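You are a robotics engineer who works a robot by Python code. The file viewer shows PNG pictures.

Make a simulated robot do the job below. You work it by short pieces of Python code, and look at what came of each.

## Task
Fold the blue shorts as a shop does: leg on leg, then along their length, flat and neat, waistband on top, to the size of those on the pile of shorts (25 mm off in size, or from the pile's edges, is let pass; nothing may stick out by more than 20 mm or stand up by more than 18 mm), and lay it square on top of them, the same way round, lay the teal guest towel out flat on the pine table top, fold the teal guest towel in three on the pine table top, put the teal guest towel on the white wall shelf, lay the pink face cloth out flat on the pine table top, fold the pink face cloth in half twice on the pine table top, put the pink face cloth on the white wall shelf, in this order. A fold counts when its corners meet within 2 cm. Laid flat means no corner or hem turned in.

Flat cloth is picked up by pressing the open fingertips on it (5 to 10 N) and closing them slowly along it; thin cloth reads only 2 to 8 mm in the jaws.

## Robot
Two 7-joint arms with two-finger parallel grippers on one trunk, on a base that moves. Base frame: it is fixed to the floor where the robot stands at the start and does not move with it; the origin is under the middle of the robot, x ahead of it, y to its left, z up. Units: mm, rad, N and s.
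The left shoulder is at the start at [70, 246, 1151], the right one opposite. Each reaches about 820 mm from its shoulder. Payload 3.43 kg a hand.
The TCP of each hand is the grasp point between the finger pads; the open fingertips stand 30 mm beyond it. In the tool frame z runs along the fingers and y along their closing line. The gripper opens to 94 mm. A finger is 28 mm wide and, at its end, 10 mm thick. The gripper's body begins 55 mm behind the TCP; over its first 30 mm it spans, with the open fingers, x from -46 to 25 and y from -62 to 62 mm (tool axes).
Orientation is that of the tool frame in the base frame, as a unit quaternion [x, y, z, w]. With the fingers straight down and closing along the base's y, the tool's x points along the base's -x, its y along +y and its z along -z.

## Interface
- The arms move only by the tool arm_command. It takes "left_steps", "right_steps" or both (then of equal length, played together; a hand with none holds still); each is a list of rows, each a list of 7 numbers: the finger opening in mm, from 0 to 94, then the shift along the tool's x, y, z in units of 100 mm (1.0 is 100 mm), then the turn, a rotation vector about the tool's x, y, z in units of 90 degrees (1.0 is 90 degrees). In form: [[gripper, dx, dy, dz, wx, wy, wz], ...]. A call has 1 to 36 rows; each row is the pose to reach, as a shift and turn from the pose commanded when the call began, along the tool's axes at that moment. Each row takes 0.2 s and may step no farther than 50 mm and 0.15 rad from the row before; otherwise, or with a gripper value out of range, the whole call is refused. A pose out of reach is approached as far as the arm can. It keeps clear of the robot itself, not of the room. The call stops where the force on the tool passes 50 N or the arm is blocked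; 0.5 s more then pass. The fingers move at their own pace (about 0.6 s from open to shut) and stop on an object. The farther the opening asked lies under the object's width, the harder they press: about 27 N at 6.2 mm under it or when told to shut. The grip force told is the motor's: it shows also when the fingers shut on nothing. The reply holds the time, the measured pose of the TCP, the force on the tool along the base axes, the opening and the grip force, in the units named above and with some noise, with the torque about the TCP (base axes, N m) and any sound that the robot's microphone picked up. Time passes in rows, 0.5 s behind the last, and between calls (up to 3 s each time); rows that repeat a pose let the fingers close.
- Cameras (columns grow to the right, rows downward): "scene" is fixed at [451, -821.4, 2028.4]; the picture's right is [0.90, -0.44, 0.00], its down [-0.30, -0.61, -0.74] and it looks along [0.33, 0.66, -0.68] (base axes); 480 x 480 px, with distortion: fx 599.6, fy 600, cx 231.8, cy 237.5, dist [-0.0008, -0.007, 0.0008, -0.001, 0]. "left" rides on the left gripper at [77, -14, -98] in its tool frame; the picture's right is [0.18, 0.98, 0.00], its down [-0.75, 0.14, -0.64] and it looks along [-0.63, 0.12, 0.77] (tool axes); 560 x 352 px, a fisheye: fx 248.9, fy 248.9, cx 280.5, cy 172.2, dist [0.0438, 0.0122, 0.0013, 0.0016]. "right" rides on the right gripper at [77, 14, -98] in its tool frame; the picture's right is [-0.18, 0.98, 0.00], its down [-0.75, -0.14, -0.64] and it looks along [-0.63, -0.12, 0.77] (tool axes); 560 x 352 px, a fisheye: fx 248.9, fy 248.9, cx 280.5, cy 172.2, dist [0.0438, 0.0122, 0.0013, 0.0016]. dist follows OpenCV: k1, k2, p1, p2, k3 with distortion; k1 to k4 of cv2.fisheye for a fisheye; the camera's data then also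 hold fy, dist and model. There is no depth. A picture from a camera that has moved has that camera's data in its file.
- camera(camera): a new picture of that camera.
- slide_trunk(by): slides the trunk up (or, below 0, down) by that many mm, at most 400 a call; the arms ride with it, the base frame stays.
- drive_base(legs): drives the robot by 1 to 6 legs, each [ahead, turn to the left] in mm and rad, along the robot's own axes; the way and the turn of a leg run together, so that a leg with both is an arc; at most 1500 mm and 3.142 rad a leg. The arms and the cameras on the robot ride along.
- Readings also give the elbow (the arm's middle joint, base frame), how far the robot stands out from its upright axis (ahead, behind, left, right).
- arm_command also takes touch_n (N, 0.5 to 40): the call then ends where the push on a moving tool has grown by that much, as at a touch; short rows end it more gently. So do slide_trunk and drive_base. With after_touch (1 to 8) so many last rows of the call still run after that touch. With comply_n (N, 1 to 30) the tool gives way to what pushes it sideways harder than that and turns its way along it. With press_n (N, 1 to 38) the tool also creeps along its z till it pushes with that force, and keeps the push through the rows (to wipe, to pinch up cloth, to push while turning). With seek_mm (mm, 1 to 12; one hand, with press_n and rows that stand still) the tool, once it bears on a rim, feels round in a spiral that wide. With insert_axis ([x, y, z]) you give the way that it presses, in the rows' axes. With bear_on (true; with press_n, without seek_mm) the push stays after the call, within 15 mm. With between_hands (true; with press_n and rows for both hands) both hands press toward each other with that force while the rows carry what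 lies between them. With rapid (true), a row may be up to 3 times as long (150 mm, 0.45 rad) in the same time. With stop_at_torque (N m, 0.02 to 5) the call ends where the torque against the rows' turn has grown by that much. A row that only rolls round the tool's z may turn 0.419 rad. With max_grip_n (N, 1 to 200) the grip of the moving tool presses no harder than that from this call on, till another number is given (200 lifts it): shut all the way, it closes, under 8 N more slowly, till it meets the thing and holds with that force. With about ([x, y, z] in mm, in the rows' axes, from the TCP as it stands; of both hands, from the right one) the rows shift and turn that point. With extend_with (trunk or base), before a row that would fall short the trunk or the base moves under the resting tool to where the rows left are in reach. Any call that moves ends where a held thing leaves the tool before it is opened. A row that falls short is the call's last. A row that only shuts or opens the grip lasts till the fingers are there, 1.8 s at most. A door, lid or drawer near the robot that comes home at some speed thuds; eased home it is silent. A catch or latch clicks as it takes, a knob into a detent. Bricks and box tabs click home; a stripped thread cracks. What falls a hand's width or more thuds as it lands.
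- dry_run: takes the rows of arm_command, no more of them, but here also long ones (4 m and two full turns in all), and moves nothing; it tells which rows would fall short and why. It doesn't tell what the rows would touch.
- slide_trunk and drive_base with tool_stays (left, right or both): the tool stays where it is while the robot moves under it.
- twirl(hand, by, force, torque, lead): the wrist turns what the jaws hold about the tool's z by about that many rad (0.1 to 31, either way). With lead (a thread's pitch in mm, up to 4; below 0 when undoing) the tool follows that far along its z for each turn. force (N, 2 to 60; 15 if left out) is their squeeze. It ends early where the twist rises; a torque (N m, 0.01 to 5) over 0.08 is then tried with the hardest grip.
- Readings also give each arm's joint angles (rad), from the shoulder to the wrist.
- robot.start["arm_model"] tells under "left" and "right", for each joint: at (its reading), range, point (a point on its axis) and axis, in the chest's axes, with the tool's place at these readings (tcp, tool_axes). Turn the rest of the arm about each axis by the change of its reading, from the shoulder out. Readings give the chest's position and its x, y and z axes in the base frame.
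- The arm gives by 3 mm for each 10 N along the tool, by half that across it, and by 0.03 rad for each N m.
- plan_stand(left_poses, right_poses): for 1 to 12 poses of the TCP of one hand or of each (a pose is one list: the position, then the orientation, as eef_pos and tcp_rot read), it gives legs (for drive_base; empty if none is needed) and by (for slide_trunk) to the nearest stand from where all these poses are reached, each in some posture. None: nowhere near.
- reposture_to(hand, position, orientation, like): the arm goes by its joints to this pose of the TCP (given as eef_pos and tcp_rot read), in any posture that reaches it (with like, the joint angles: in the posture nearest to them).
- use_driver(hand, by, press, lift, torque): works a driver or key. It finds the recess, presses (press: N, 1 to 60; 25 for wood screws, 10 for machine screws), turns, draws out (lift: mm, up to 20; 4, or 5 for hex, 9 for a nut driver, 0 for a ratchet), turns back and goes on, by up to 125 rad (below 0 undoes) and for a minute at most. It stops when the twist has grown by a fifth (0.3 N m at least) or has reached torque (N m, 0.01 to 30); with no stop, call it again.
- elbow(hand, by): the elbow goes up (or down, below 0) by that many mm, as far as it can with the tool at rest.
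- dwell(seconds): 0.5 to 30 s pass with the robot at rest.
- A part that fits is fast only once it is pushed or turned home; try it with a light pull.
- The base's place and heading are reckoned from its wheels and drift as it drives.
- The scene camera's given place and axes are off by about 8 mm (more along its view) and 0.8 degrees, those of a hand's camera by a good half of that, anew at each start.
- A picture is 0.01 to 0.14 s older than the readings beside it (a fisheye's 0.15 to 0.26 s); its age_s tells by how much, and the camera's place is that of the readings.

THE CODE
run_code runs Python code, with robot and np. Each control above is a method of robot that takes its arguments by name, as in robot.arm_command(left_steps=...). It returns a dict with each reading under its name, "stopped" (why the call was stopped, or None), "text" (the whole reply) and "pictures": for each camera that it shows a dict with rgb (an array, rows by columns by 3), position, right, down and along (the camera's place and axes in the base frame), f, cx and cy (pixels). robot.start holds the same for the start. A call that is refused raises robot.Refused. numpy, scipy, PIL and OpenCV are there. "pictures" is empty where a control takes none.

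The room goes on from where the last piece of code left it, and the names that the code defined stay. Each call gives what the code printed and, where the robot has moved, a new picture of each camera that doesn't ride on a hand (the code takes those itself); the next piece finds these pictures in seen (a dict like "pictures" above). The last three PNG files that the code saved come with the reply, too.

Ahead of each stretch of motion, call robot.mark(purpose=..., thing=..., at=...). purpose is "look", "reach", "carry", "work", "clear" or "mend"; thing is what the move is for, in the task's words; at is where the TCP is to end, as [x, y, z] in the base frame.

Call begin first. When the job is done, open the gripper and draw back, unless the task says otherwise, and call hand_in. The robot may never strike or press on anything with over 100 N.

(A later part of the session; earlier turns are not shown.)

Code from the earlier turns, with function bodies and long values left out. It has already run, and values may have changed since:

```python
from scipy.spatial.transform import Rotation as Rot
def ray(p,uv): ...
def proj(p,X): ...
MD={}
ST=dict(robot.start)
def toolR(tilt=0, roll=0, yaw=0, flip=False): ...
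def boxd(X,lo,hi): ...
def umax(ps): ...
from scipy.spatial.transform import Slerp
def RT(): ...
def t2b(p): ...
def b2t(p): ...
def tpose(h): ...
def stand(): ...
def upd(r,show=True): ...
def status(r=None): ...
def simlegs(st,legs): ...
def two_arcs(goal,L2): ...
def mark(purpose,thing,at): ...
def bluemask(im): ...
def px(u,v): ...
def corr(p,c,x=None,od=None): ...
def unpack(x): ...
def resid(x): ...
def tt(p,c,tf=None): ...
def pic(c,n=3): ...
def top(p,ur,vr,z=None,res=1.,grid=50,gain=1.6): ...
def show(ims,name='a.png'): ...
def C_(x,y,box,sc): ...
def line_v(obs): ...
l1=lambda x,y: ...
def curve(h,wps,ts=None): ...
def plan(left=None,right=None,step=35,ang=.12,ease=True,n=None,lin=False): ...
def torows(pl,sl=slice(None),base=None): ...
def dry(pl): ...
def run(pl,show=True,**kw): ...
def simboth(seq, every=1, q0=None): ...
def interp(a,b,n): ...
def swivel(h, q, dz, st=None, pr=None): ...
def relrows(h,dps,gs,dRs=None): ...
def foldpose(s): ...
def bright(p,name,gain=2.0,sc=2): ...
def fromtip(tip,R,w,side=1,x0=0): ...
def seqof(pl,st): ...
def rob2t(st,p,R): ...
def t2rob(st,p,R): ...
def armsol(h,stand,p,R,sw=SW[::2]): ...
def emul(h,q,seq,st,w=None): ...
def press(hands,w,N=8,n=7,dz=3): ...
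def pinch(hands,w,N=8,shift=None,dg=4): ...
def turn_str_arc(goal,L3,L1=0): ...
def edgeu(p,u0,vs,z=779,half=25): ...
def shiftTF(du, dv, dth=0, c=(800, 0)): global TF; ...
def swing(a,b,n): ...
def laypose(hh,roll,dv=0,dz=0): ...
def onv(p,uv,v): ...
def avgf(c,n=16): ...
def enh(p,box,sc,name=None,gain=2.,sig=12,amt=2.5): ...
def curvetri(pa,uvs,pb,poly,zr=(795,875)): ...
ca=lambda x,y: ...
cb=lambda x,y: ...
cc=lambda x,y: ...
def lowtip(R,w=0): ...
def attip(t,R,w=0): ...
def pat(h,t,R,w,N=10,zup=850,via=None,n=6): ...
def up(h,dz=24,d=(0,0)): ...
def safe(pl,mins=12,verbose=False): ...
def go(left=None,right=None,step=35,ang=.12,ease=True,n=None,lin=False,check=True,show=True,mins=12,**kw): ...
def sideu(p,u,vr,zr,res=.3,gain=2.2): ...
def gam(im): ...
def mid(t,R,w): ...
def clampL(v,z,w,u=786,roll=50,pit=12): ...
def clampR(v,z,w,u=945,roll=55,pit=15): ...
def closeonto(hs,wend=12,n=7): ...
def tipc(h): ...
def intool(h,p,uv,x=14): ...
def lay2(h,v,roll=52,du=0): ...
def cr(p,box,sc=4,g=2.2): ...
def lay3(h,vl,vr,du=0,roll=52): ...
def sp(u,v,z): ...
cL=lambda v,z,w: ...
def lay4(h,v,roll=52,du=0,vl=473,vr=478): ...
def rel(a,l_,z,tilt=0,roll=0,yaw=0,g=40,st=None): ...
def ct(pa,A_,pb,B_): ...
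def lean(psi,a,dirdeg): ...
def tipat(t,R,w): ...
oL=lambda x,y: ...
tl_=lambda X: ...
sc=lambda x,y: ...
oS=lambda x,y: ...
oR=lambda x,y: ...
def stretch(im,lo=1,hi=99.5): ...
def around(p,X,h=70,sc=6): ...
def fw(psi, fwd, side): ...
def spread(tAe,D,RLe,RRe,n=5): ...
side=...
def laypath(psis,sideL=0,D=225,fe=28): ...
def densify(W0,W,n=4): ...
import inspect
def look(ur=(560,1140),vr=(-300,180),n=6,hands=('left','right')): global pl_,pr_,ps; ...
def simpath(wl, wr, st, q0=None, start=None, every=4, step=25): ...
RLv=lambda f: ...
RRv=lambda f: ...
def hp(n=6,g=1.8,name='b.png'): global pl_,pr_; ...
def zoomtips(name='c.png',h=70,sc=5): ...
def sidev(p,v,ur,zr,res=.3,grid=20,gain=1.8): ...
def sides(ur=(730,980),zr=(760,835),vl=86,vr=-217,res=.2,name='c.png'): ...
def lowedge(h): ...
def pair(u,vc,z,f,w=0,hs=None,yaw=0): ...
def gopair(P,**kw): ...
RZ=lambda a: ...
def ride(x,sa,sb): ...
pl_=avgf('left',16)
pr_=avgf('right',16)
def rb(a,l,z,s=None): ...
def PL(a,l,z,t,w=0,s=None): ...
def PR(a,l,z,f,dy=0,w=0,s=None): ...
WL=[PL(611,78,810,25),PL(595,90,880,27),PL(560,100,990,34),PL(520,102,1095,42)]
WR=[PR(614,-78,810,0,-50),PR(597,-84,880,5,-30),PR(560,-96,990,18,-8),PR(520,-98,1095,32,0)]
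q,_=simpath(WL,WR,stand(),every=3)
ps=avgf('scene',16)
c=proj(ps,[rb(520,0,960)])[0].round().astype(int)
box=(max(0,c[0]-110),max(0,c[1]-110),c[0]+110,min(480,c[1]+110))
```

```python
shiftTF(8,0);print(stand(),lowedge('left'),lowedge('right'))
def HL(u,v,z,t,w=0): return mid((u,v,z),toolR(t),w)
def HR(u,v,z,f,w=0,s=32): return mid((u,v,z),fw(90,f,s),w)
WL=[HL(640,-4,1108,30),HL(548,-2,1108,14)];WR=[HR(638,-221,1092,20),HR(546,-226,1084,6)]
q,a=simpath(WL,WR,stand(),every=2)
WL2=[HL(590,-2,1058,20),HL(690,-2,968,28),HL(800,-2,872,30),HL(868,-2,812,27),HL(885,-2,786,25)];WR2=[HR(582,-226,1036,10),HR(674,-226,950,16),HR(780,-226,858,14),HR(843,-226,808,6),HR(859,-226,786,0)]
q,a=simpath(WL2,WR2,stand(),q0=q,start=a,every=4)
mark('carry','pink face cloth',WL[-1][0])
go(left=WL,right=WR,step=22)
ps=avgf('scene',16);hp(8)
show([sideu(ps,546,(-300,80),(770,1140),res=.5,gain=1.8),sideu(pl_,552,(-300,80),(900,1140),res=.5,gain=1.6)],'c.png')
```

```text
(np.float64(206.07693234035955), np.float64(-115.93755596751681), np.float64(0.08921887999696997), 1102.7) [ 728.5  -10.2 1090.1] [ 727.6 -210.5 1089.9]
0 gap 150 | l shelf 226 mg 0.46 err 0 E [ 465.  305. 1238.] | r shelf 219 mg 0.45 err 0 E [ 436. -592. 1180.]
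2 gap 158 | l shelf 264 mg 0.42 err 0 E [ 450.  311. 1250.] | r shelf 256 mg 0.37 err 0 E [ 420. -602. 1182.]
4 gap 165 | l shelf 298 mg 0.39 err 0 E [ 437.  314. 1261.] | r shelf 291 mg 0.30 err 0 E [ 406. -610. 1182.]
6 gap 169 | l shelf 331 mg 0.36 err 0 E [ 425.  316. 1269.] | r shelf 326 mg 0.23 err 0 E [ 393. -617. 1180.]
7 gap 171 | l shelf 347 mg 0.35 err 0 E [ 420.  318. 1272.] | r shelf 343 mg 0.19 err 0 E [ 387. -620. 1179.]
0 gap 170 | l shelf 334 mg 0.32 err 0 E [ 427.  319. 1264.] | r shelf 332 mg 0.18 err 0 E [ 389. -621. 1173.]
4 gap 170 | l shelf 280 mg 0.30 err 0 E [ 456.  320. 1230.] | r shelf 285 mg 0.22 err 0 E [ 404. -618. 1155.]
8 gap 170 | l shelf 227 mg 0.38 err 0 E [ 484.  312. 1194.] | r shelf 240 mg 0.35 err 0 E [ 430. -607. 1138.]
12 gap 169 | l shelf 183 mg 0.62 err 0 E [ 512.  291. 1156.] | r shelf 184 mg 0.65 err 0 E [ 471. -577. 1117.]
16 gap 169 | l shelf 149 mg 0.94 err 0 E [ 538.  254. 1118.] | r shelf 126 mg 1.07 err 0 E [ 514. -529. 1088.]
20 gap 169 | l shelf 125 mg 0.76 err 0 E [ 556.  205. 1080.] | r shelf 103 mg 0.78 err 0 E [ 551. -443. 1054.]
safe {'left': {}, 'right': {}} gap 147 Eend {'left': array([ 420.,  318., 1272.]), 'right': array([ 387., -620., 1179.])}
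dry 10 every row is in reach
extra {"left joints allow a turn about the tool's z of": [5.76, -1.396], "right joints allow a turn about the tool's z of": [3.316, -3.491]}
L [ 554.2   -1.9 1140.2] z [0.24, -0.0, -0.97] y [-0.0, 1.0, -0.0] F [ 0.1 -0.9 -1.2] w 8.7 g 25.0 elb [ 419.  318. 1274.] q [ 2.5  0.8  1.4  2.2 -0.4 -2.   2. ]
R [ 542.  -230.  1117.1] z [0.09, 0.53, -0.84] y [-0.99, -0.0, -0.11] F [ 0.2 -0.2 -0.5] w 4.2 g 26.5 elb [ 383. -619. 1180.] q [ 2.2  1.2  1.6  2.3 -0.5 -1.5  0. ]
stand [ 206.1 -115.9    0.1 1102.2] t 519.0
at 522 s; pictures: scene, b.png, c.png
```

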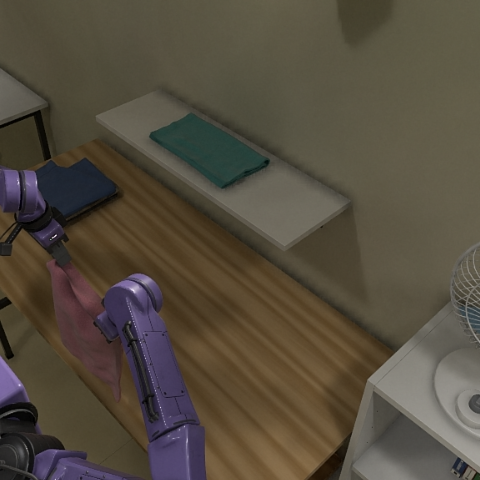

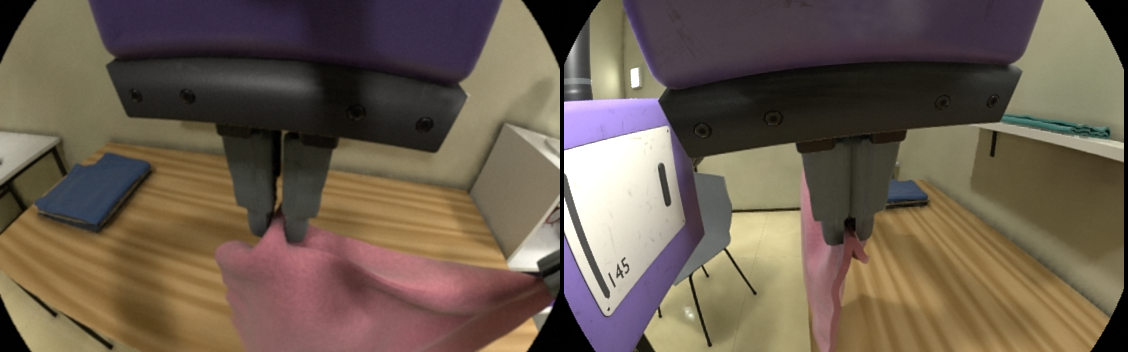

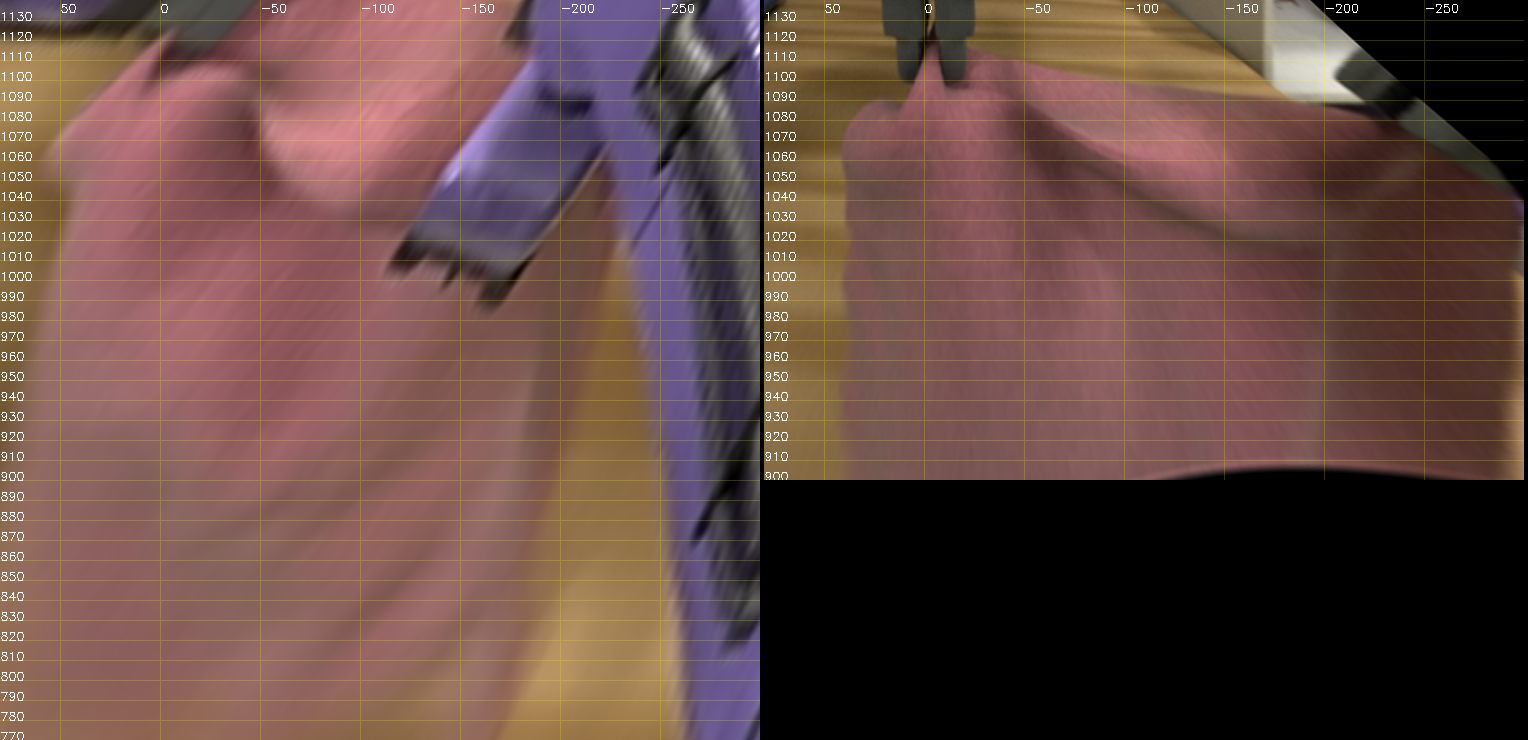

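```python
enh(ps,(20,240,170,420),6,'a.png',gain=1.7,sig=10,amt=1.5)
for uv in((118,400),(62,342)):
    d=ray(ps,uv)[0]
    for u in(520,535,550): print(uv,(ps['position']+d*(u-ps['position'][0])/d[0]).round())
```

```text
(118, 400) [ 520. -210.  844.]
(118, 400) [ 535. -179.  791.]
(118, 400) [ 550. -147.  738.]
(62, 342) [520.  26. 831.]
(62, 342) [535.  68. 778.]
(62, 342) [550. 110. 724.]
at 522 s; pictures: a.png
```

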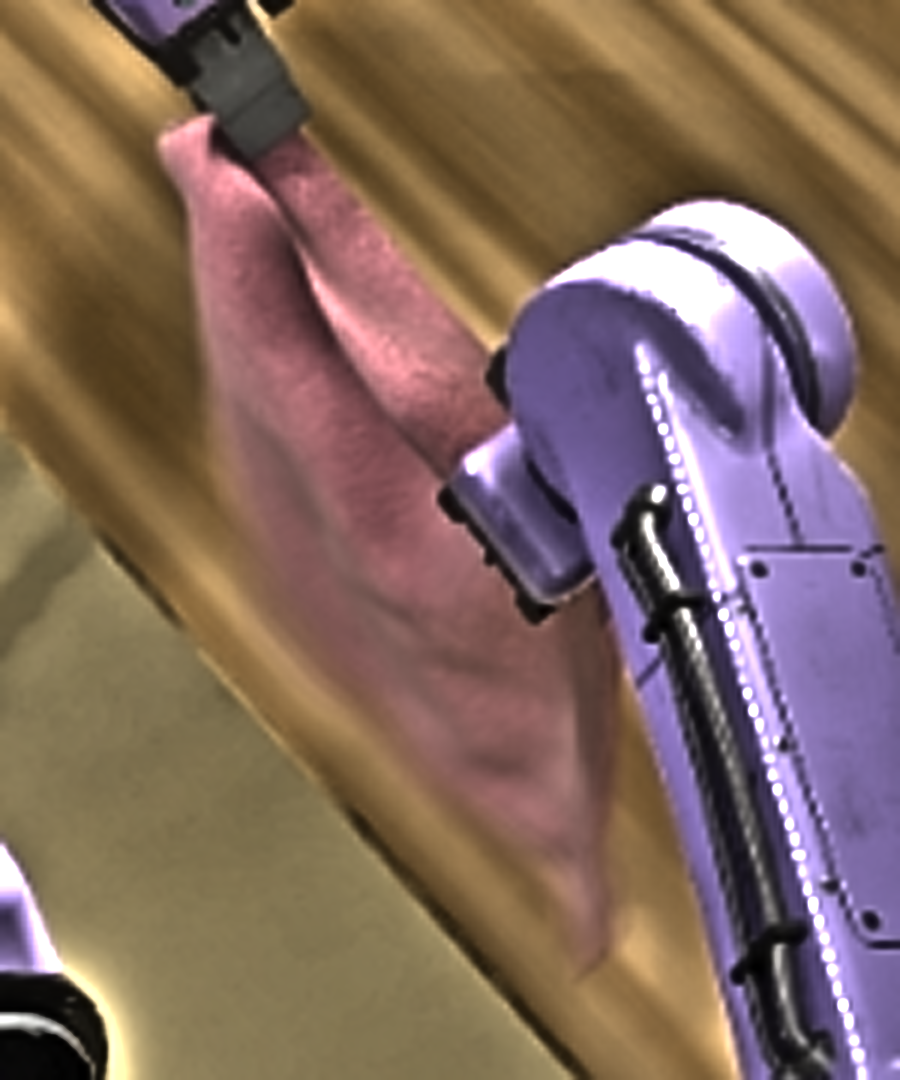

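```python
WL2=[HL(585,-1,1062,20),HL(690,0,972,28),HL(800,0,876,30),HL(868,0,818,27),HL(886,0,800,25)];WR2=[HR(577,-227,1040,10),HR(674,-227,954,16),HR(780,-227,862,14),HR(843,-227,814,6),HR(860,-227,800,0)]
mark('work','pink face cloth',WL2[-1][0])
go(left=WL2,right=WR2,step=24)
ps=avgf('scene',12);hp(8)
show([top(ps,(520,960),(-330,120),z=782,res=.6)],'a.png');zoomtips(h=100,sc=3)
```

```text
safe {'left': {'table': 92}, 'right': {'shelf': 91, 'table': 78}} gap 171 Eend {'left': array([ 556.,  208., 1088.]), 'right': array([ 552., -447., 1061.])}
dry 23 every row is in reach
extra {"left joints allow a turn about the tool's z of": [4.189, -1.745], "right joints allow a turn about the tool's z of": [4.189, -2.269]}
L [886.4  -0.  833.6] z [0.42, -0.0, -0.91] y [-0.0, 1.0, -0.0] F [-1.3 -0.9 -1.3] w 8.7 g 24.9 elb [ 555.  209. 1087.] q [ 1.6  0.4  1.3  1.2 -1.5 -1.2  1.3]
R [ 858.3 -231.5  830.9] z [-0.0, 0.53, -0.85] y [-1.0, 0.0, 0.0] F [-0.7 -0.1 -0.2] w 4.2 g 27.1 elb [ 549. -444. 1059.] q [ 1.4  0.4  1.5  0.8 -0.6 -1.4 -0.9]
stand [ 206.  -115.9    0.1 1099.7] t 526.9
at 527 s; pictures: scene, b.png, a.png, c.png
```

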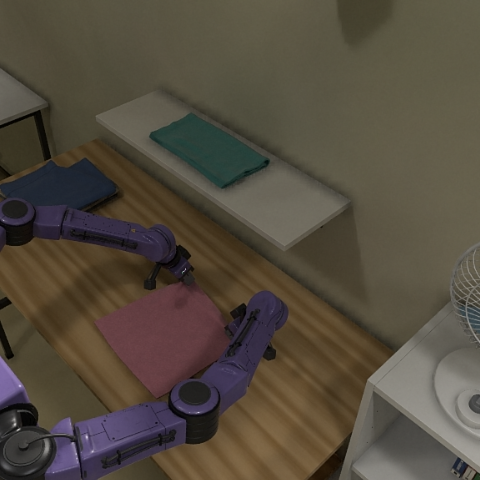

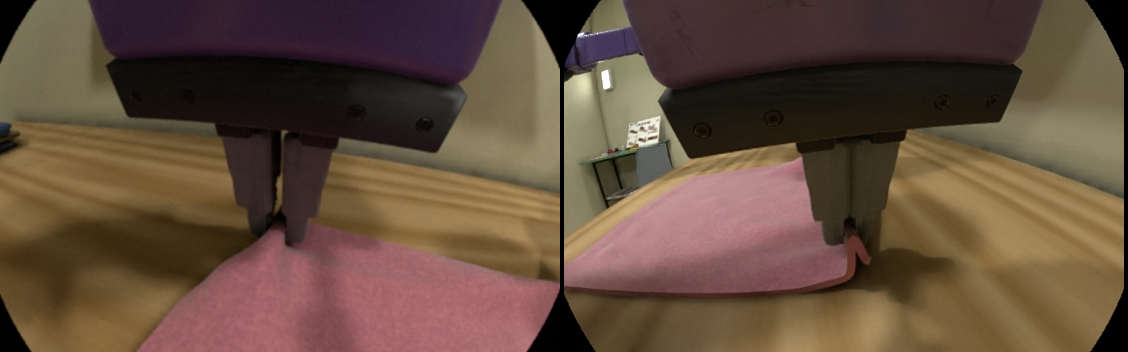

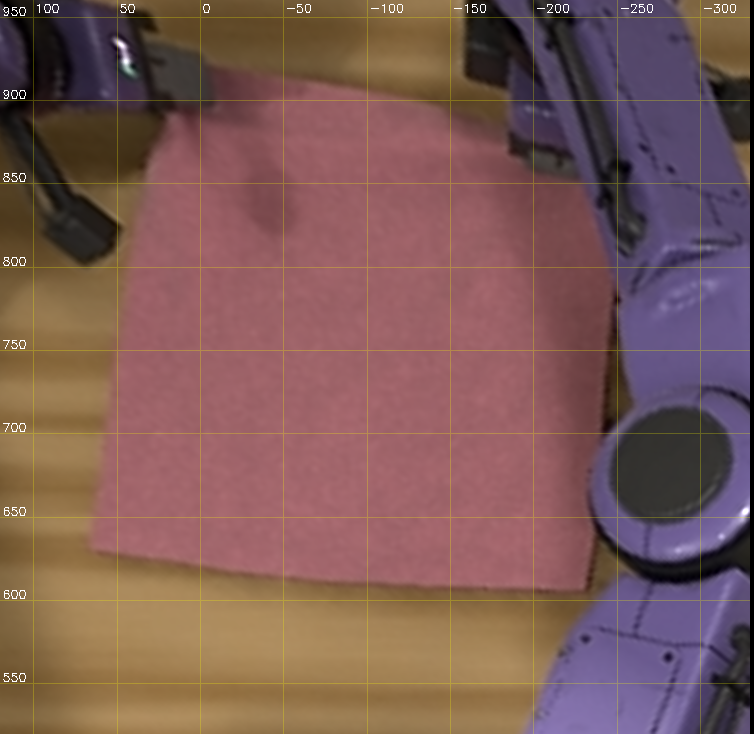

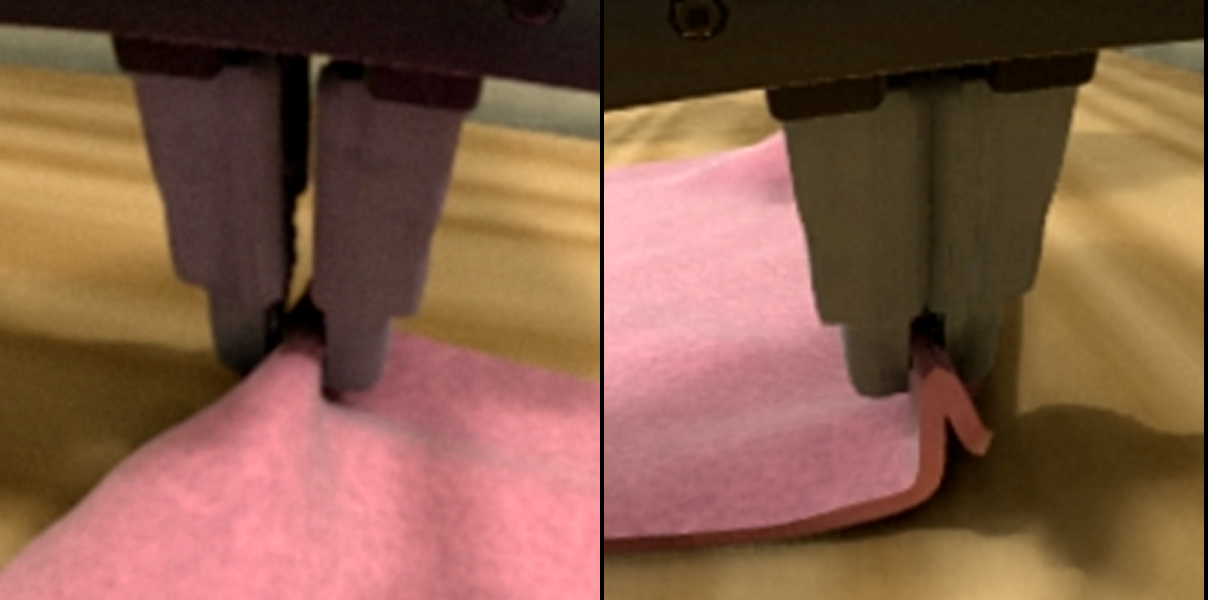

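```python
mark('clear','pink face cloth',HL(880,20,820,22,50)[0])
go(left=[HL(888,1,790,25),HL(888,-1,782.5,25),HL(888,-1,782.5,25,10),HL(888,14,782.5,25,40),HL(888,19,786,25,50),HL(884,20,812,22,50)],
   right=[HR(867,-227,790,0),HR(866,-227,783.5,0),HR(867,-227,783.5,0,7),HR(882,-227,783.5,1,40),HR(884,-227,787,2,48),HR(880,-227,812,2,48)],step=8)
ps=avgf('scene',12);hp(8)
show([top(ps,(520,960),(-330,120),z=782,res=.6)],'a.png')
show([top(pl_,(780,960),(-80,100),z=781,res=.3,grid=20),top(pr_,(780,960),(-310,-130),z=781,res=.3,grid=20)],'c.png')
```

```text
safe {'left': {'shelf': 98, 'table': 74}, 'right': {'shelf': 74, 'table': 61}} gap 171 Eend {'left': array([ 553.,  218., 1092.]), 'right': array([ 557., -429., 1063.])}
dry 11 every row is in reach
extra {"left joints allow a turn about the tool's z of": [4.189, -1.745], "right joints allow a turn about the tool's z of": [4.189, -2.094]}
L [886.4  20.  845.1] z [0.38, 0.0, -0.92] y [0.0, 1.0, 0.0] F [-0.7 -1.1 -1. ] w 50.4 g 0.0 elb [ 552.  218. 1092.] q [ 1.6  0.4  1.3  1.1 -1.4 -1.3  1.2]
R [ 879.7 -231.6  844.3] z [0.03, 0.53, -0.85] y [-1.0, 0.0, -0.03] F [-0.4 -0.1 -0.6] w 48.0 g 0.0 elb [ 555. -421. 1063.] q [ 1.4  0.3  1.5  0.7 -0.6 -1.4 -1. ]
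stand [ 206.1 -115.9    0.1 1101.9] t 529.4
at 529 s; pictures: scene, b.png, a.png, c.png
```

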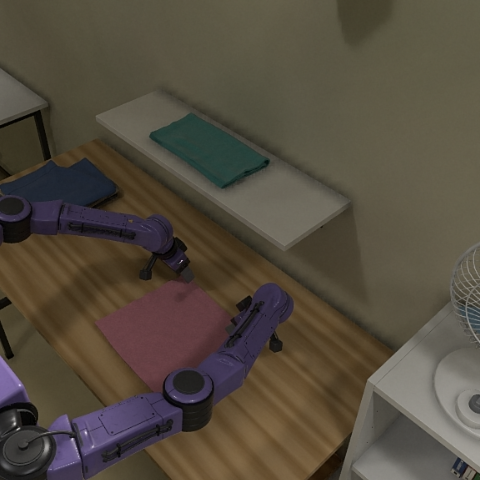

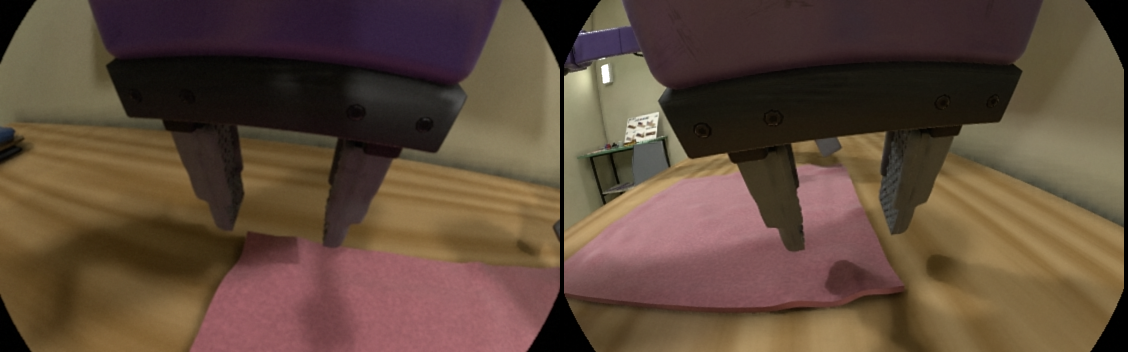

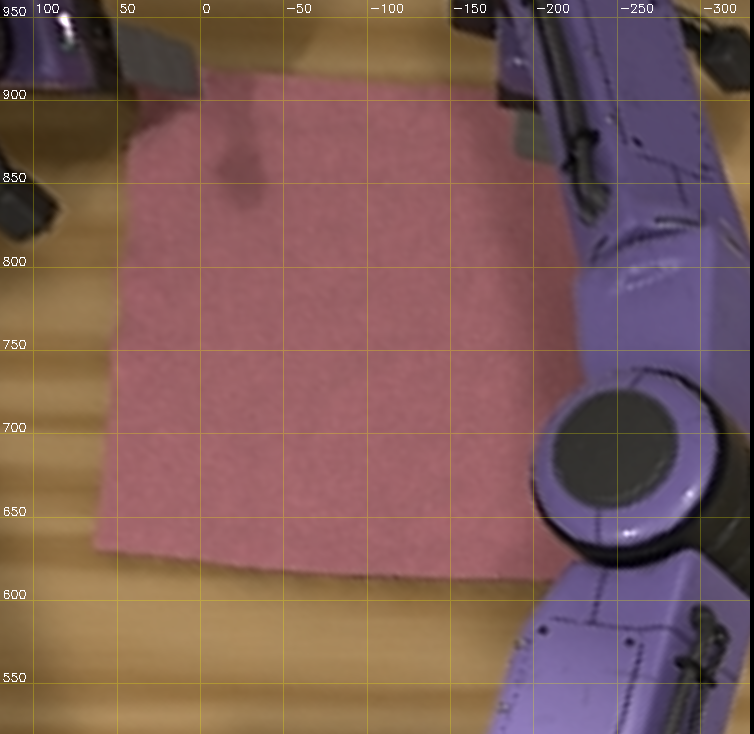

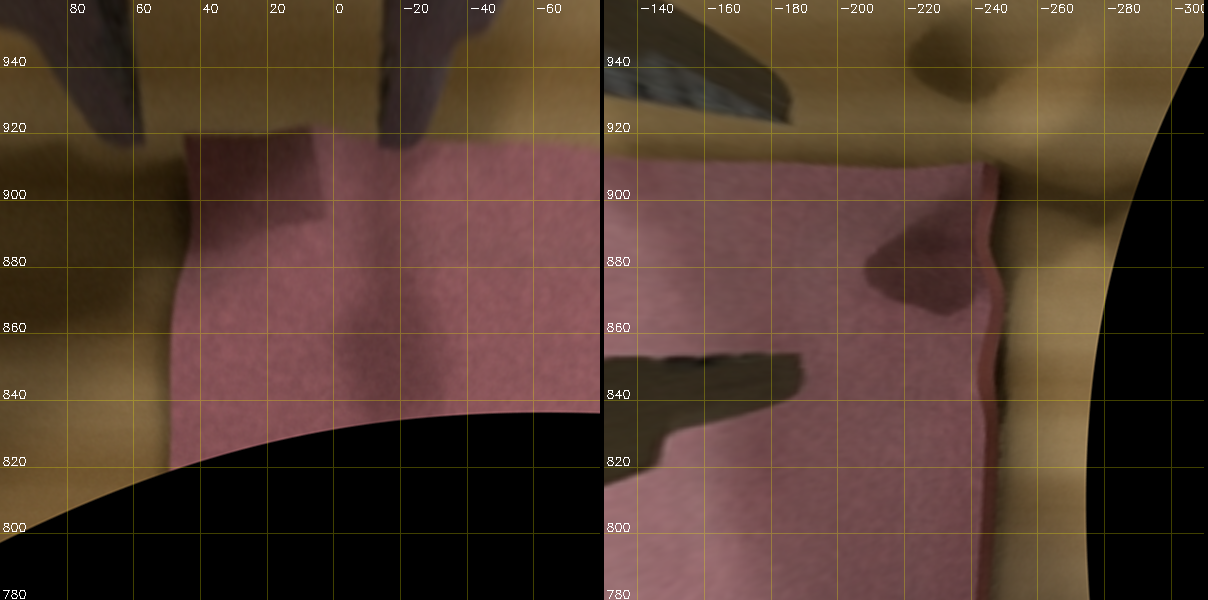

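```python
def SW(u,v,z,t,roll=0,w=0,yaw=-3):
    # closing along v; tilt t toward +u, then lean so the fingers point toward +v by roll
    return mid((u,v,z),RZ(yaw)*Rot.from_euler('x',roll,degrees=True)*toolR(t),w)
for tl,tr in((38,22),):
    P=[(0,812,0),(0,783,0),(.08,783,0),(.22,840,3),(.5,868,10),(.8,845,18),(1,805,22),(1.06,815,5)]
    WL=[SW(899-9*x,16-215*x,z,tl,r) for x,z,r in P];WR=[SW(651-19*x,38-221*x,z,tr,r) for x,z,r in P]
    q,a=simpath(WL,WR,stand(),every=2);print({h:q[h].round(1) for h in q})
print(MD['left']['rg'].round(2).T,MD['right']['rg'].round(2).T)
```

```text
0 gap 173 | l shelf 102 mg 0.81 err 0 E [ 552.  221. 1092.] | r shelf 85 mg 0.82 err 0 E [ 552. -451. 1072.]
2 gap 137 | l shelf 108 mg 0.83 err 0 E [ 551.  225. 1093.] | r shelf 115 mg 0.87 err 0 E [ 547. -468. 1095.]
4 gap 104 | l shelf 114 mg 0.84 err 0 E [ 549.  229. 1093.] | r shelf 150 mg 0.83 err 0 E [ 550. -459. 1126.]
6 gap 78 | l shelf 120 mg 0.86 err 0 E [ 548.  233. 1093.] | r shelf 186 mg 0.71 err 0 E [ 554. -425. 1163.]
8 gap 60 | l shelf 127 mg 0.87 err 0 E [ 546.  236. 1093.] | r shelf 221 mg 0.53 err 0 E [ 552. -377. 1193.]
10 gap 51 | l shelf 133 mg 0.88 err 0 E [ 545.  239. 1092.] | r shelf 253 mg 0.35 err 0 E [ 544. -325. 1209.]
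12 gap 40 | l shelf 139 mg 0.89 err 0 E [ 544.  242. 1092.] | r shelf 281 mg 0.17 err 0 E [ 530. -274. 1215.]
14 gap 25 | l shelf 146 mg 0.90 err 0 E [ 543.  245. 1091.] | r shelf 306 mg 0.01 err 0 E [ 513. -229. 1207.]
16 gap 25 | l shelf 165 mg 0.88 err 0 E [ 544.  240. 1077.] | r shelf 317 mg 0.01 err 0 E [ 523. -230. 1181.]
18 gap 32 | l shelf 153 mg 0.82 err 0 E [ 551.  223. 1085.] | r shelf 313 mg 0.11 err 0 E [ 526. -257. 1208.]
20 gap 34 | l shelf 131 mg 0.77 err 0 E [ 556.  209. 1103.] | r shelf 300 mg 0.23 err 0 E [ 523. -290. 1239.]
22 gap 39 | l shelf 122 mg 0.62 err 0 E [ 564.  166. 1111.] | r shelf 298 mg 0.42 err 0 E [ 518. -343. 1262.]
24 gap 41 | l shelf 122 mg 0.46 err 0 E [ 566.  121. 1109.] | r shelf 300 mg 0.46 err 0 E [ 512. -390. 1270.]
26 gap 40 | l shelf 133 mg 0.30 err 0 E [ 561.   73. 1097.] | r shelf 308 mg 0.35 err 0 E [ 509. -431. 1263.]
28 gap 34 | l shelf 148 mg 0.10 err 0 E [ 543.   19. 1075.] | r shelf 320 mg 0.27 err 0 E [ 506. -471. 1244.]
30 gap 31 | l shelf 175 mg 0.01 err 21 E [ 524.   -7. 1039.] | r shelf 335 mg 0.24 err 0 E [ 501. -508. 1215.]
32 gap 31 | l shelf 157 mg 0.03 err 0 E [ 529.   -1. 1044.] | r shelf 328 mg 0.26 err 0 E [ 505. -460. 1253.]
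33 gap 37 | l shelf 153 mg 0.13 err 0 E [ 540.   24. 1043.] | r shelf 325 mg 0.29 err 0 E [ 505. -436. 1266.]
{'left': array([ 1.4, -0.3,  1.6,  0.6, -2. , -1.3,  1.4]), 'right': array([ 2.3,  0.3,  0.7,  2.2, -1.6, -0.8,  2.2])}
[[-1.1 -0.4 -2.6  0.  -2.9 -2.9 -3. ]
 [ 3.   2.6  2.6  2.5  2.9  2.9  3. ]] [[-1.1 -0.4 -2.6  0.  -2.9 -2.9 -3. ]
 [ 3.   2.6  2.6  2.5  2.9  2.9  3. ]]
at 529 s; pictures: none, as the robot has not moved
```

```python
def evalpath(wl,wr,st,q0=None,start=None,step=25):
    a=start or (tpose('left'),tpose('right'));q={h:ST[h+'_joint angles'] for h in MD} if q0 is None else dict(q0);G=[];M={h:[] for h in MD};E=[];S=[]
    for L,Rr in zip(wl,wr):
        n=int(max(np.linalg.norm(L[0]-a[0][0])/step,np.linalg.norm(Rr[0]-a[1][0])/step,(a[0][1].inv()*L[1]).magnitude()/.12,(a[1][1].inv()*Rr[1]).magnitude()/.12))+1
        for x in np.arange(1,n+1)/n:
            o={}
            for h,b,c in(('left',L,a[0]),('right',Rr,a[1])):
                o[h]=emul(h,q[h],[(b[0]*x+c[0]*(1-x),Slerp([0,1],Rot.concatenate([c[1],b[1]]))(x))],st)[0];q[h]=o[h]['q'];M[h].append(o[h]['mg']);E.append(o[h]['err']);S.append(o[h]['shelf'])
            G.append(np.linalg.norm(o['left']['X'][:,None]-o['right']['X'][None],axis=-1).min()-96)
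        a=(L,Rr)
    return dict(gap=int(min(G)),mgL=round(min(M['left']),2),mgR=round(min(M['right']),2),err=int(max(E)),shelf=int(min(S))),q,a
s0=stand()
for du,dh,tl,tr,dz in((50,0,30,30,0),(70,0,25,30,0),(90,0,22,25,0),(70,0,25,35,0),(70,-12,25,30,0),(70,12,25,30,0),(70,0,25,30,-60)):
    x=simlegs(s0,[[du,np.radians(dh)]]);s1=(x[0],x[1],x[2],s0[3]+dz);a=tuple(ride(tpose(h),s0,s1) for h in('left','right'))
    P=[(0,812,0),(0,783,0),(.08,783,0),(.22,835,3),(.5,860,10),(.8,840,18),(1,805,20),(1.06,815,5)]
    WL=[SW(899-9*x,16-215*x,z,tl,r) for x,z,r in P];WR=[SW(651-19*x,38-221*x,z,tr,r) for x,z,r in P]
    o,q,a=evalpath(WL,WR,s1,start=a);print(du,dh,tl,tr,dz,o,{h:q[h].round(1) for h in q})
```

```text
50 0 30 30 0 {'gap': 72, 'mgL': np.float64(0.01), 'mgR': np.float64(0.01), 'err': 0, 'shelf': 66} {'left': array([ 1.3, -0.2,  1.6,  0.9, -1.9, -1.6,  1.5]), 'right': array([ 2.2,  0.4,  0.8,  2.4, -1.9, -1.2,  2.6])}
70 0 25 30 0 {'gap': 81, 'mgL': np.float64(0.01), 'mgR': np.float64(0.01), 'err': 12, 'shelf': 57} {'left': array([ 1.3, -0.2,  1.7,  0.9, -1.7, -1.6,  1.5]), 'right': array([ 0.2,  0.4,  2.3,  2.5, -2.2, -2.4,  1.9])}
90 0 22 25 0 {'gap': 83, 'mgL': np.float64(0.02), 'mgR': np.float64(0.01), 'err': 21, 'shelf': 50} {'left': array([ 1.6, -0.2,  1.3,  0.9, -1.4, -1.5,  1.6]), 'right': array([-0.1,  0.2,  2.4,  2.5, -2.3, -2.5,  1.7])}
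70 0 25 35 0 {'gap': 88, 'mgL': np.float64(0.01), 'mgR': np.float64(0.01), 'err': 19, 'shelf': 57} {'left': array([ 1.3, -0.2,  1.7,  0.9, -1.7, -1.6,  1.5]), 'right': array([-0.1,  0.3,  2.4,  2.5, -2.6, -2.2,  1.6])}
70 -12 25 30 0 {'gap': 76, 'mgL': np.float64(0.44), 'mgR': np.float64(0.01), 'err': 0, 'shelf': 52} {'left': array([ 1.6,  0.2,  1.3,  1.3, -1.5, -1.5,  1.8]), 'right': array([ 1.1,  0.5,  1.6,  2.3, -1.9, -2. ,  2.3])}
70 12 25 30 0 {'gap': 57, 'mgL': np.float64(0.01), 'mgR': np.float64(0.01), 'err': 125, 'shelf': 54} {'left': array([ 1.4, -0.4,  1.5,  0.7, -1.7, -1.5,  1.4]), 'right': array([-0.1,  0.3,  2.6,  2.5, -2.4, -2.4,  1.8])}
70 0 25 30 -60 {'gap': 70, 'mgL': np.float64(0.03), 'mgR': np.float64(0.01), 'err': 38, 'shelf': 77} {'left': array([ 1.7, -0.2,  1.3,  0.9, -1.3, -1.5,  1.5]), 'right': array([-0. , -0.1,  2.5,  2.5, -2.2, -2.9,  1.8])}
at 529 s; pictures: none, as the robot has not moved
```

```python
def FU(h,u,v,z,f,w=0,s=32,yaw=-3): return mid((u,v,z),RZ(yaw)*(fw(-90,f,-s) if h=='left' else fw(90,f,s)),w)
def SF(u,v,z,t,roll=0,w=0,yaw=-3): return mid((u,v,z),RZ(yaw)*Rot.from_euler('x',roll,degrees=True)*toolR(t,flip=True),w)
for du in(30,60):
    s1=(s0[0]+du,s0[1],s0[2],s0[3]);a=tuple(ride(tpose(h),s0,s1) for h in('left','right'))
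    P=[(0,812,0),(0,783,0),(.08,783,0),(.22,835,3),(.5,860,10),(.8,840,18),(1,805,20),(1.06,815,5)]
    WL=[FU('left',891-212*x,26+20*x,z,r) for x,z,r in P];WR=[FU('right',882-222*x,-226+15*x,z,r) for x,z,r in P]
    o,q1,a1=evalpath(WL,WR,s1,start=a);print('fold1',du,o,{h:q1[h].round(1) for h in q1})
    for tl,tr,fl in((-10,25,True),(0,30,True),(-15,15,True),(0,30,False)):
        F=SF if fl else SW
        WL=[F(757-16*x,28-218*x,z,tl,r) for x,z,r in P];WR=[SW(651-19*x,38-221*x,z,tr,r) for x,z,r in P]
        o,q,a=evalpath(WL,WR,s1,q0=q1,start=a1);print('  L far, L->R',tl,tr,fl,o,{h:q[h].round(1) for h in q})
        WR=[F(741+16*x,-210+218*x,z,tl,-r) for x,z,r in P];WL=[SW(632+19*x,-201+221*x,z,tr,-r) for x,z,r in P]
        o,q,a=evalpath(WL,WR,s1,q0=q1,start=a1);print('  R far, R->L',tl,tr,fl,o,{h:q[h].round(1) for h in q})
```

```text
fold1 30 {'gap': 197, 'mgL': np.float64(0.3), 'mgR': np.float64(0.2), 'err': 0, 'shelf': 65} {'left': array([ 1.2,  1.2,  1.7,  2.1, -1.1, -1.2, -0.6]), 'right': array([ 1.6,  1. ,  1.2,  2.2, -1.3, -0.9, -0.2])}
  L far, L->R -10 25 True {'gap': 40, 'mgL': np.float64(0.04), 'mgR': np.float64(0.12), 'err': 0, 'shelf': 111} {'left': array([ 1.4, -0.1,  1.6,  0.9, -0.9, -2. , -1.4]), 'right': array([ 1.7,  0.7,  1.2,  2.3, -1.7, -1.5,  2.3])}
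  R far, R->L -10 25 True {'gap': 41, 'mgL': np.float64(0.12), 'mgR': np.float64(0.01), 'err': 64, 'shelf': 108} {'left': array([ 1.1,  1.1,  1.7,  2.4, -1.8, -1.6,  1.8]), 'right': array([ 1.4, -0.4,  1.6,  0.5, -1. , -2. , -1.5])}
  L far, L->R 0 30 True {'gap': 31, 'mgL': np.float64(0.16), 'mgR': np.float64(0.08), 'err': 0, 'shelf': 121} {'left': array([ 1.4, -0.1,  1.6,  1.2, -1.1, -1.9, -1.3]), 'right': array([ 1.6,  0.7,  1.2,  2.4, -1.9, -1.6,  2.4])}
  R far, R->L 0 30 True {'gap': 34, 'mgL': np.float64(0.07), 'mgR': np.float64(0.01), 'err': 44, 'shelf': 145} {'left': array([ 1. ,  1.1,  1.8,  2.4, -2. , -1.6,  1.8]), 'right': array([ 1.4, -0.3,  1.6,  0.8, -1.1, -1.9, -1.4])}
  L far, L->R -15 15 True {'gap': 28, 'mgL': np.float64(0.01), 'mgR': np.float64(0.19), 'err': 11, 'shelf': 94} {'left': array([ 1.4, -0.2,  1.6,  0.8, -0.8, -2.2, -1.4]), 'right': array([ 1.8,  0.7,  1.1,  2.2, -1.5, -1.4,  2.1])}
  R far, R->L -15 15 True {'gap': 29, 'mgL': np.float64(0.24), 'mgR': np.float64(0.01), 'err': 75, 'shelf': 90} {'left': array([ 1.3,  1. ,  1.6,  2.3, -1.5, -1.6,  1.7]), 'right': array([ 1.4, -0.4,  1.5,  0.5, -0.8, -2. , -1.5])}
  L far, L->R 0 30 False {'gap': 48, 'mgL': np.float64(0.06), 'mgR': np.float64(0.08), 'err': 0, 'shelf': 121} {'left': array([ 1.5, -0.1,  1.4,  1. , -1. , -1.8,  1.7]), 'right': array([ 1.6,  0.7,  1.2,  2.4, -1.9, -1.6,  2.4])}
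  R far, R->L 0 30 False {'gap': 36, 'mgL': np.float64(0.07), 'mgR': np.float64(0.01), 'err': 53, 'shelf': 120} {'left': array([ 1. ,  1.1,  1.8,  2.4, -2. , -1.6,  1.8]), 'right': array([ 1.4, -0.4,  1.6,  0.6, -1.2, -1.9,  1.7])}
fold1 60 {'gap': 197, 'mgL': np.float64(0.19), 'mgR': np.float64(0.1), 'err': 0, 'shelf': 63} {'left': array([ 1.2,  1.3,  1.7,  2.2, -1.2, -1.1, -0.5]), 'right': array([ 1.6,  1.1,  1.2,  2.3, -1.4, -0.9, -0.1])}
  L far, L->R -10 25 True {'gap': 40, 'mgL': np.float64(0.13), 'mgR': np.float64(0.03), 'err': 0, 'shelf': 111} {'left': array([ 1.4, -0.1,  1.5,  1.1, -0.9, -2. , -1.3]), 'right': array([ 1.6,  0.7,  1.2,  2.4, -1.8, -1.6,  2.4])}
  R far, R->L -10 25 True {'gap': 43, 'mgL': np.float64(0.02), 'mgR': np.float64(0.01), 'err': 42, 'shelf': 108} {'left': array([ 1.1,  1.1,  1.7,  2.5, -1.8, -1.6,  1.9]), 'right': array([ 1.4, -0.3,  1.5,  0.7, -0.9, -2. , -1.3])}
  L far, L->R 0 30 True {'gap': 31, 'mgL': np.float64(0.21), 'mgR': np.float64(0.01), 'err': 3, 'shelf': 121} {'left': array([ 1.4, -0. ,  1.5,  1.3, -1.1, -1.9, -1.2]), 'right': array([ 1.3,  0.8,  1.4,  2.5, -1.9, -1.9,  2.4])}
  R far, R->L 0 30 True {'gap': 26, 'mgL': np.float64(0.01), 'mgR': np.float64(0.01), 'err': 24, 'shelf': 145} {'left': array([ 1.2,  1.1,  1.5,  2.5, -2. , -1.6,  1.9]), 'right': array([ 1.3, -0.2,  1.7,  1. , -1.2, -2.1, -1.2])}
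  L far, L->R -15 15 True {'gap': 32, 'mgL': np.float64(0.07), 'mgR': np.float64(0.12), 'err': 0, 'shelf': 94} {'left': array([ 1.4, -0.1,  1.5,  1. , -0.8, -2.1, -1.3]), 'right': array([ 1.7,  0.7,  1.2,  2.3, -1.5, -1.5,  2.2])}
  R far, R->L -15 15 True {'gap': 31, 'mgL': np.float64(0.13), 'mgR': np.float64(0.01), 'err': 50, 'shelf': 90} {'left': array([ 1.2,  1.1,  1.6,  2.4, -1.6, -1.6,  1.8]), 'right': array([ 1.4, -0.4,  1.6,  0.6, -0.8, -2.1, -1.4])}
  L far, L->R 0 30 False {'gap': 48, 'mgL': np.float64(0.14), 'mgR': np.float64(0.01), 'err': 3, 'shelf': 121} {'left': array([ 1.5, -0.1,  1.4,  1.2, -1. , -1.8,  1.8]), 'right': array([ 1.3,  0.8,  1.4,  2.5, -1.9, -1.9,  2.4])}
  R far, R->L 0 30 False {'gap': 36, 'mgL': np.float64(0.01), 'mgR': np.float64(0.01), 'err': 40, 'shelf': 120} {'left': array([ 1.2,  1.1,  1.5,  2.5, -2. , -1.6,  1.9]), 'right': array([ 1.4, -0.3,  1.7,  0.8, -1.2, -2. ,  1.8])}
at 529 s; pictures: none, as the robot has not moved
```

```python
for du,dh,tl,tr,rr in((40,0,32,28,12),(40,-5,30,28,12),(50,-5,28,25,12),(30,-8,30,30,15),(40,-8,28,22,15),(20,-5,35,30,12)):
    x=simlegs(s0,[[du,np.radians(dh)]]);s1=(x[0],x[1],x[2],s0[3]);a=tuple(ride(tpose(h),s0,s1) for h in('left','right'))
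    P=[(0,812,0),(0,783,0),(.08,783,0),(.22,835,.1),(.5,860,.5),(.8,840,.9),(1,803,1),(1.06,812,.2),(1.1,790,.3)]
    WL=[SW(899-9*x,16-215*x,z,tl,r*rr) for x,z,r in P];WR=[SW(651-19*x,38-221*x,z,tr,r*rr) for x,z,r in P]
    o,q,a=evalpath(WL[:2],WR[:2],s1,start=a);print(du,dh,tl,tr,'pinch',o,{h:q[h].round(1) for h in q})
    o,q,a=evalpath(WL[2:],WR[2:],s1,q0=q,start=a);print('     fold',o,{h:q[h].round(1) for h in q})
    WL=[FU('left',885-222*x,-115+15*x,z,r*20) for x,z,r in P];WR=[FU('right',882-222*x,-226+15*x,z,r*20) for x,z,r in P]
    o,q,a=evalpath([FU('left',885,-130,825,0)]+WL,[FU('right',800,-290,825,0)]+WR,s1,q0=q,start=a);print('     fold2',o,{h:q[h].round(1) for h in q})
```

```text
40 0 32 28 pinch {'gap': 66, 'mgL': np.float64(0.82), 'mgR': np.float64(0.01), 'err': 0, 'shelf': 68} {'left': array([ 1.5,  0.5,  1.3,  1.5, -1.8, -1.1,  1.4]), 'right': array([ 1.9, -0.4,  1. ,  1.6, -1.3, -1.2,  2.4])}
     fold {'gap': 72, 'mgL': np.float64(0.13), 'mgR': np.float64(0.05), 'err': 0, 'shelf': 101} {'left': array([ 1.5, -0.2,  1.3,  0.8, -1.6, -1.3,  1.5]), 'right': array([ 2.1,  0.3,  0.7,  2.4, -1.9, -1.1,  2.6])}
     fold2 {'gap': 94, 'mgL': np.float64(0.24), 'mgR': np.float64(0.01), 'err': 0, 'shelf': 55} {'left': array([ 1.2,  0.8,  1.5,  2.1, -1.5, -1.1, -0.1]), 'right': array([ 2.3,  0.4,  0.3,  2.3, -2.4,  0.1,  0.8])}
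40 -5 30 28 pinch {'gap': 76, 'mgL': np.float64(0.83), 'mgR': np.float64(0.01), 'err': 0, 'shelf': 68} {'left': array([ 1.6,  0.7,  1.2,  1.5, -1.8, -1.1,  1.4]), 'right': array([ 1.8, -0.4,  1.1,  1.5, -1.4, -1.4,  2.4])}
     fold {'gap': 83, 'mgL': np.float64(0.29), 'mgR': np.float64(0.06), 'err': 0, 'shelf': 94} {'left': array([ 1.5, -0.1,  1.3,  0.9, -1.6, -1.3,  1.6]), 'right': array([ 1.9,  0.4,  0.9,  2.3, -1.9, -1.3,  2.4])}
     fold2 {'gap': 97, 'mgL': np.float64(0.21), 'mgR': np.float64(0.21), 'err': 0, 'shelf': 55} {'left': array([ 1.2,  1. ,  1.5,  2.2, -1.6, -1. , -0. ]), 'right': array([ 1.9,  0.8,  0.8,  2.2, -1.4, -0.5, -0.3])}
50 -5 28 25 pinch {'gap': 75, 'mgL': np.float64(0.83), 'mgR': np.float64(0.01), 'err': 0, 'shelf': 63} {'left': array([ 1.6,  0.7,  1.2,  1.6, -1.7, -1.1,  1.4]), 'right': array([ 1.8, -0.4,  1.1,  1.5, -1.4, -1.4,  2.3])}
     fold {'gap': 82, 'mgL': np.float64(0.3), 'mgR': np.float64(0.06), 'err': 0, 'shelf': 87} {'left': array([ 1.5, -0.1,  1.3,  1. , -1.6, -1.3,  1.6]), 'right': array([ 1.9,  0.4,  0.9,  2.3, -1.8, -1.3,  2.4])}
     fold2 {'gap': 97, 'mgL': np.float64(0.18), 'mgR': np.float64(0.21), 'err': 0, 'shelf': 55} {'left': array([ 1.2,  1. ,  1.5,  2.3, -1.6, -1. , -0. ]), 'right': array([ 1.9,  0.8,  0.8,  2.2, -1.4, -0.6, -0.2])}
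30 -8 30 30 pinch {'gap': 81, 'mgL': np.float64(0.83), 'mgR': np.float64(0.01), 'err': 0, 'shelf': 71} {'left': array([ 1.6,  0.7,  1.2,  1.6, -1.8, -1.1,  1.4]), 'right': array([ 1.6, -0.4,  1.2,  1.4, -1.6, -1.6,  2.3])}
     fold {'gap': 89, 'mgL': np.float64(0.33), 'mgR': np.float64(0.07), 'err': 0, 'shelf': 95} {'left': array([ 1.5, -0. ,  1.3,  1. , -1.6, -1.3,  1.6]), 'right': array([ 1.7,  0.5,  1.1,  2.3, -1.9, -1.5,  2.3])}
     fold2 {'gap': 97, 'mgL': np.float64(0.2), 'mgR': np.float64(0.27), 'err': 0, 'shelf': 55} {'left': array([ 1.3,  1. ,  1.5,  2.2, -1.6, -1. , -0. ]), 'right': array([ 1.7,  0.8,  1.1,  2.1, -1.4, -0.7, -0.3])}
40 -8 28 22 pinch {'gap': 66, 'mgL': np.float64(0.83), 'mgR': np.float64(0.01), 'err': 0, 'shelf': 66} {'left': array([ 1.6,  0.8,  1.2,  1.6, -1.7, -1.1,  1.4]), 'right': array([ 1.6, -0.4,  1.2,  1.4, -1.4, -1.5,  2.2])}
     fold {'gap': 73, 'mgL': np.float64(0.33), 'mgR': np.float64(0.07), 'err': 0, 'shelf': 88} {'left': array([ 1.5, -0. ,  1.3,  1. , -1.6, -1.4,  1.6]), 'right': array([ 1.7,  0.5,  1.1,  2.2, -1.7, -1.4,  2.2])}
     fold2 {'gap': 97, 'mgL': np.float64(0.17), 'mgR': np.float64(0.3), 'err': 0, 'shelf': 55} {'left': array([ 1.3,  1. ,  1.5,  2.3, -1.6, -1. , -0. ]), 'right': array([ 1.6,  0.8,  1.2,  2.1, -1.4, -0.8, -0.2])}
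20 -5 35 30 pinch {'gap': 66, 'mgL': np.float64(0.83), 'mgR': np.float64(0.01), 'err': 0, 'shelf': 81} {'left': array([ 1.5,  0.7,  1.2,  1.5, -1.9, -1.1,  1.5]), 'right': array([ 1.7, -0.4,  1.1,  1.4, -1.5, -1.4,  2.3])}
     fold {'gap': 71, 'mgL': np.float64(0.29), 'mgR': np.float64(0.06), 'err': 0, 'shelf': 112} {'left': array([ 1.5, -0.1,  1.3,  0.9, -1.7, -1.3,  1.6]), 'right': array([ 1.9,  0.4,  0.9,  2.3, -1.9, -1.3,  2.4])}
     fold2 {'gap': 91, 'mgL': np.float64(0.28), 'mgR': np.float64(0.26), 'err': 0, 'shelf': 55} {'left': array([ 1.3,  0.9,  1.5,  2.2, -1.5, -1. , -0.1]), 'right': array([ 1.9,  0.8,  0.8,  2.1, -1.3, -0.6, -0.4])}
at 529 s; pictures: none, as the robot has not moved
```

```python
tl,tr=30,28
L=SW(899,17,808,tl,0,42);Rr=SW(651,38,810,tr,0,42)
mark('reach','pink face cloth',Rr[0])
upd(robot.drive_base(legs=[[40,-.085]]),False)
pL=lowedge('left');pR=lowedge('right');print(pL,pR)
go(left=[SW(912,-10,814,26,0,46),L],right=[mid((745,-130,830),RZ(42)*toolR(15,roll=12),46),Rr],step=32)
ps=avgf('scene',12);hp(8)
show([top(ps,(520,960),(-330,120),z=782,res=.6)],'a.png')
show([top(pl_,(800,960),(-280,100),z=781,res=.5,grid=20),top(pr_,(580,740),(-280,100),z=781,res=.5,grid=20)],'c.png')
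```

```text
[932.6 -37.  811.5] [ 908.9 -283.3  811.2]
safe {'left': {'shelf': 67, 'table': 90}, 'right': {'shelf': 77, 'table': 90}} gap 76 Eend {'left': array([ 591.,  265., 1101.]), 'right': array([ 557., -256., 1164.])}
dry 17 every row is in reach
extra {"left joints allow a turn about the tool's z of": [4.363, -1.571], "right joints allow a turn about the tool's z of": [0.524, -5.236]}
L [895.5  17.4 841. ] z [0.5, -0.03, -0.87] y [0.05, 1.0, -0.0] F [-0.9 -1.2 -0.4] w 41.4 g 0.1 elb [ 589.  263. 1103.] q [ 1.6  0.7  1.2  1.6 -1.7 -1.1  1.4]
R [648.6  38.8 843.4] z [0.46, -0.02, -0.89] y [0.05, 1.0, -0.0] F [-0.7 -1.6 -1.6] w 42.0 g 0.1 elb [ 560. -264. 1146.] q [ 1.8 -0.3  1.2  1.5 -1.4 -1.5  2.3]
stand [ 247.3 -118.3   -4.9 1101.6] t 535.6
at 536 s; pictures: scene, b.png, a.png, c.png
```

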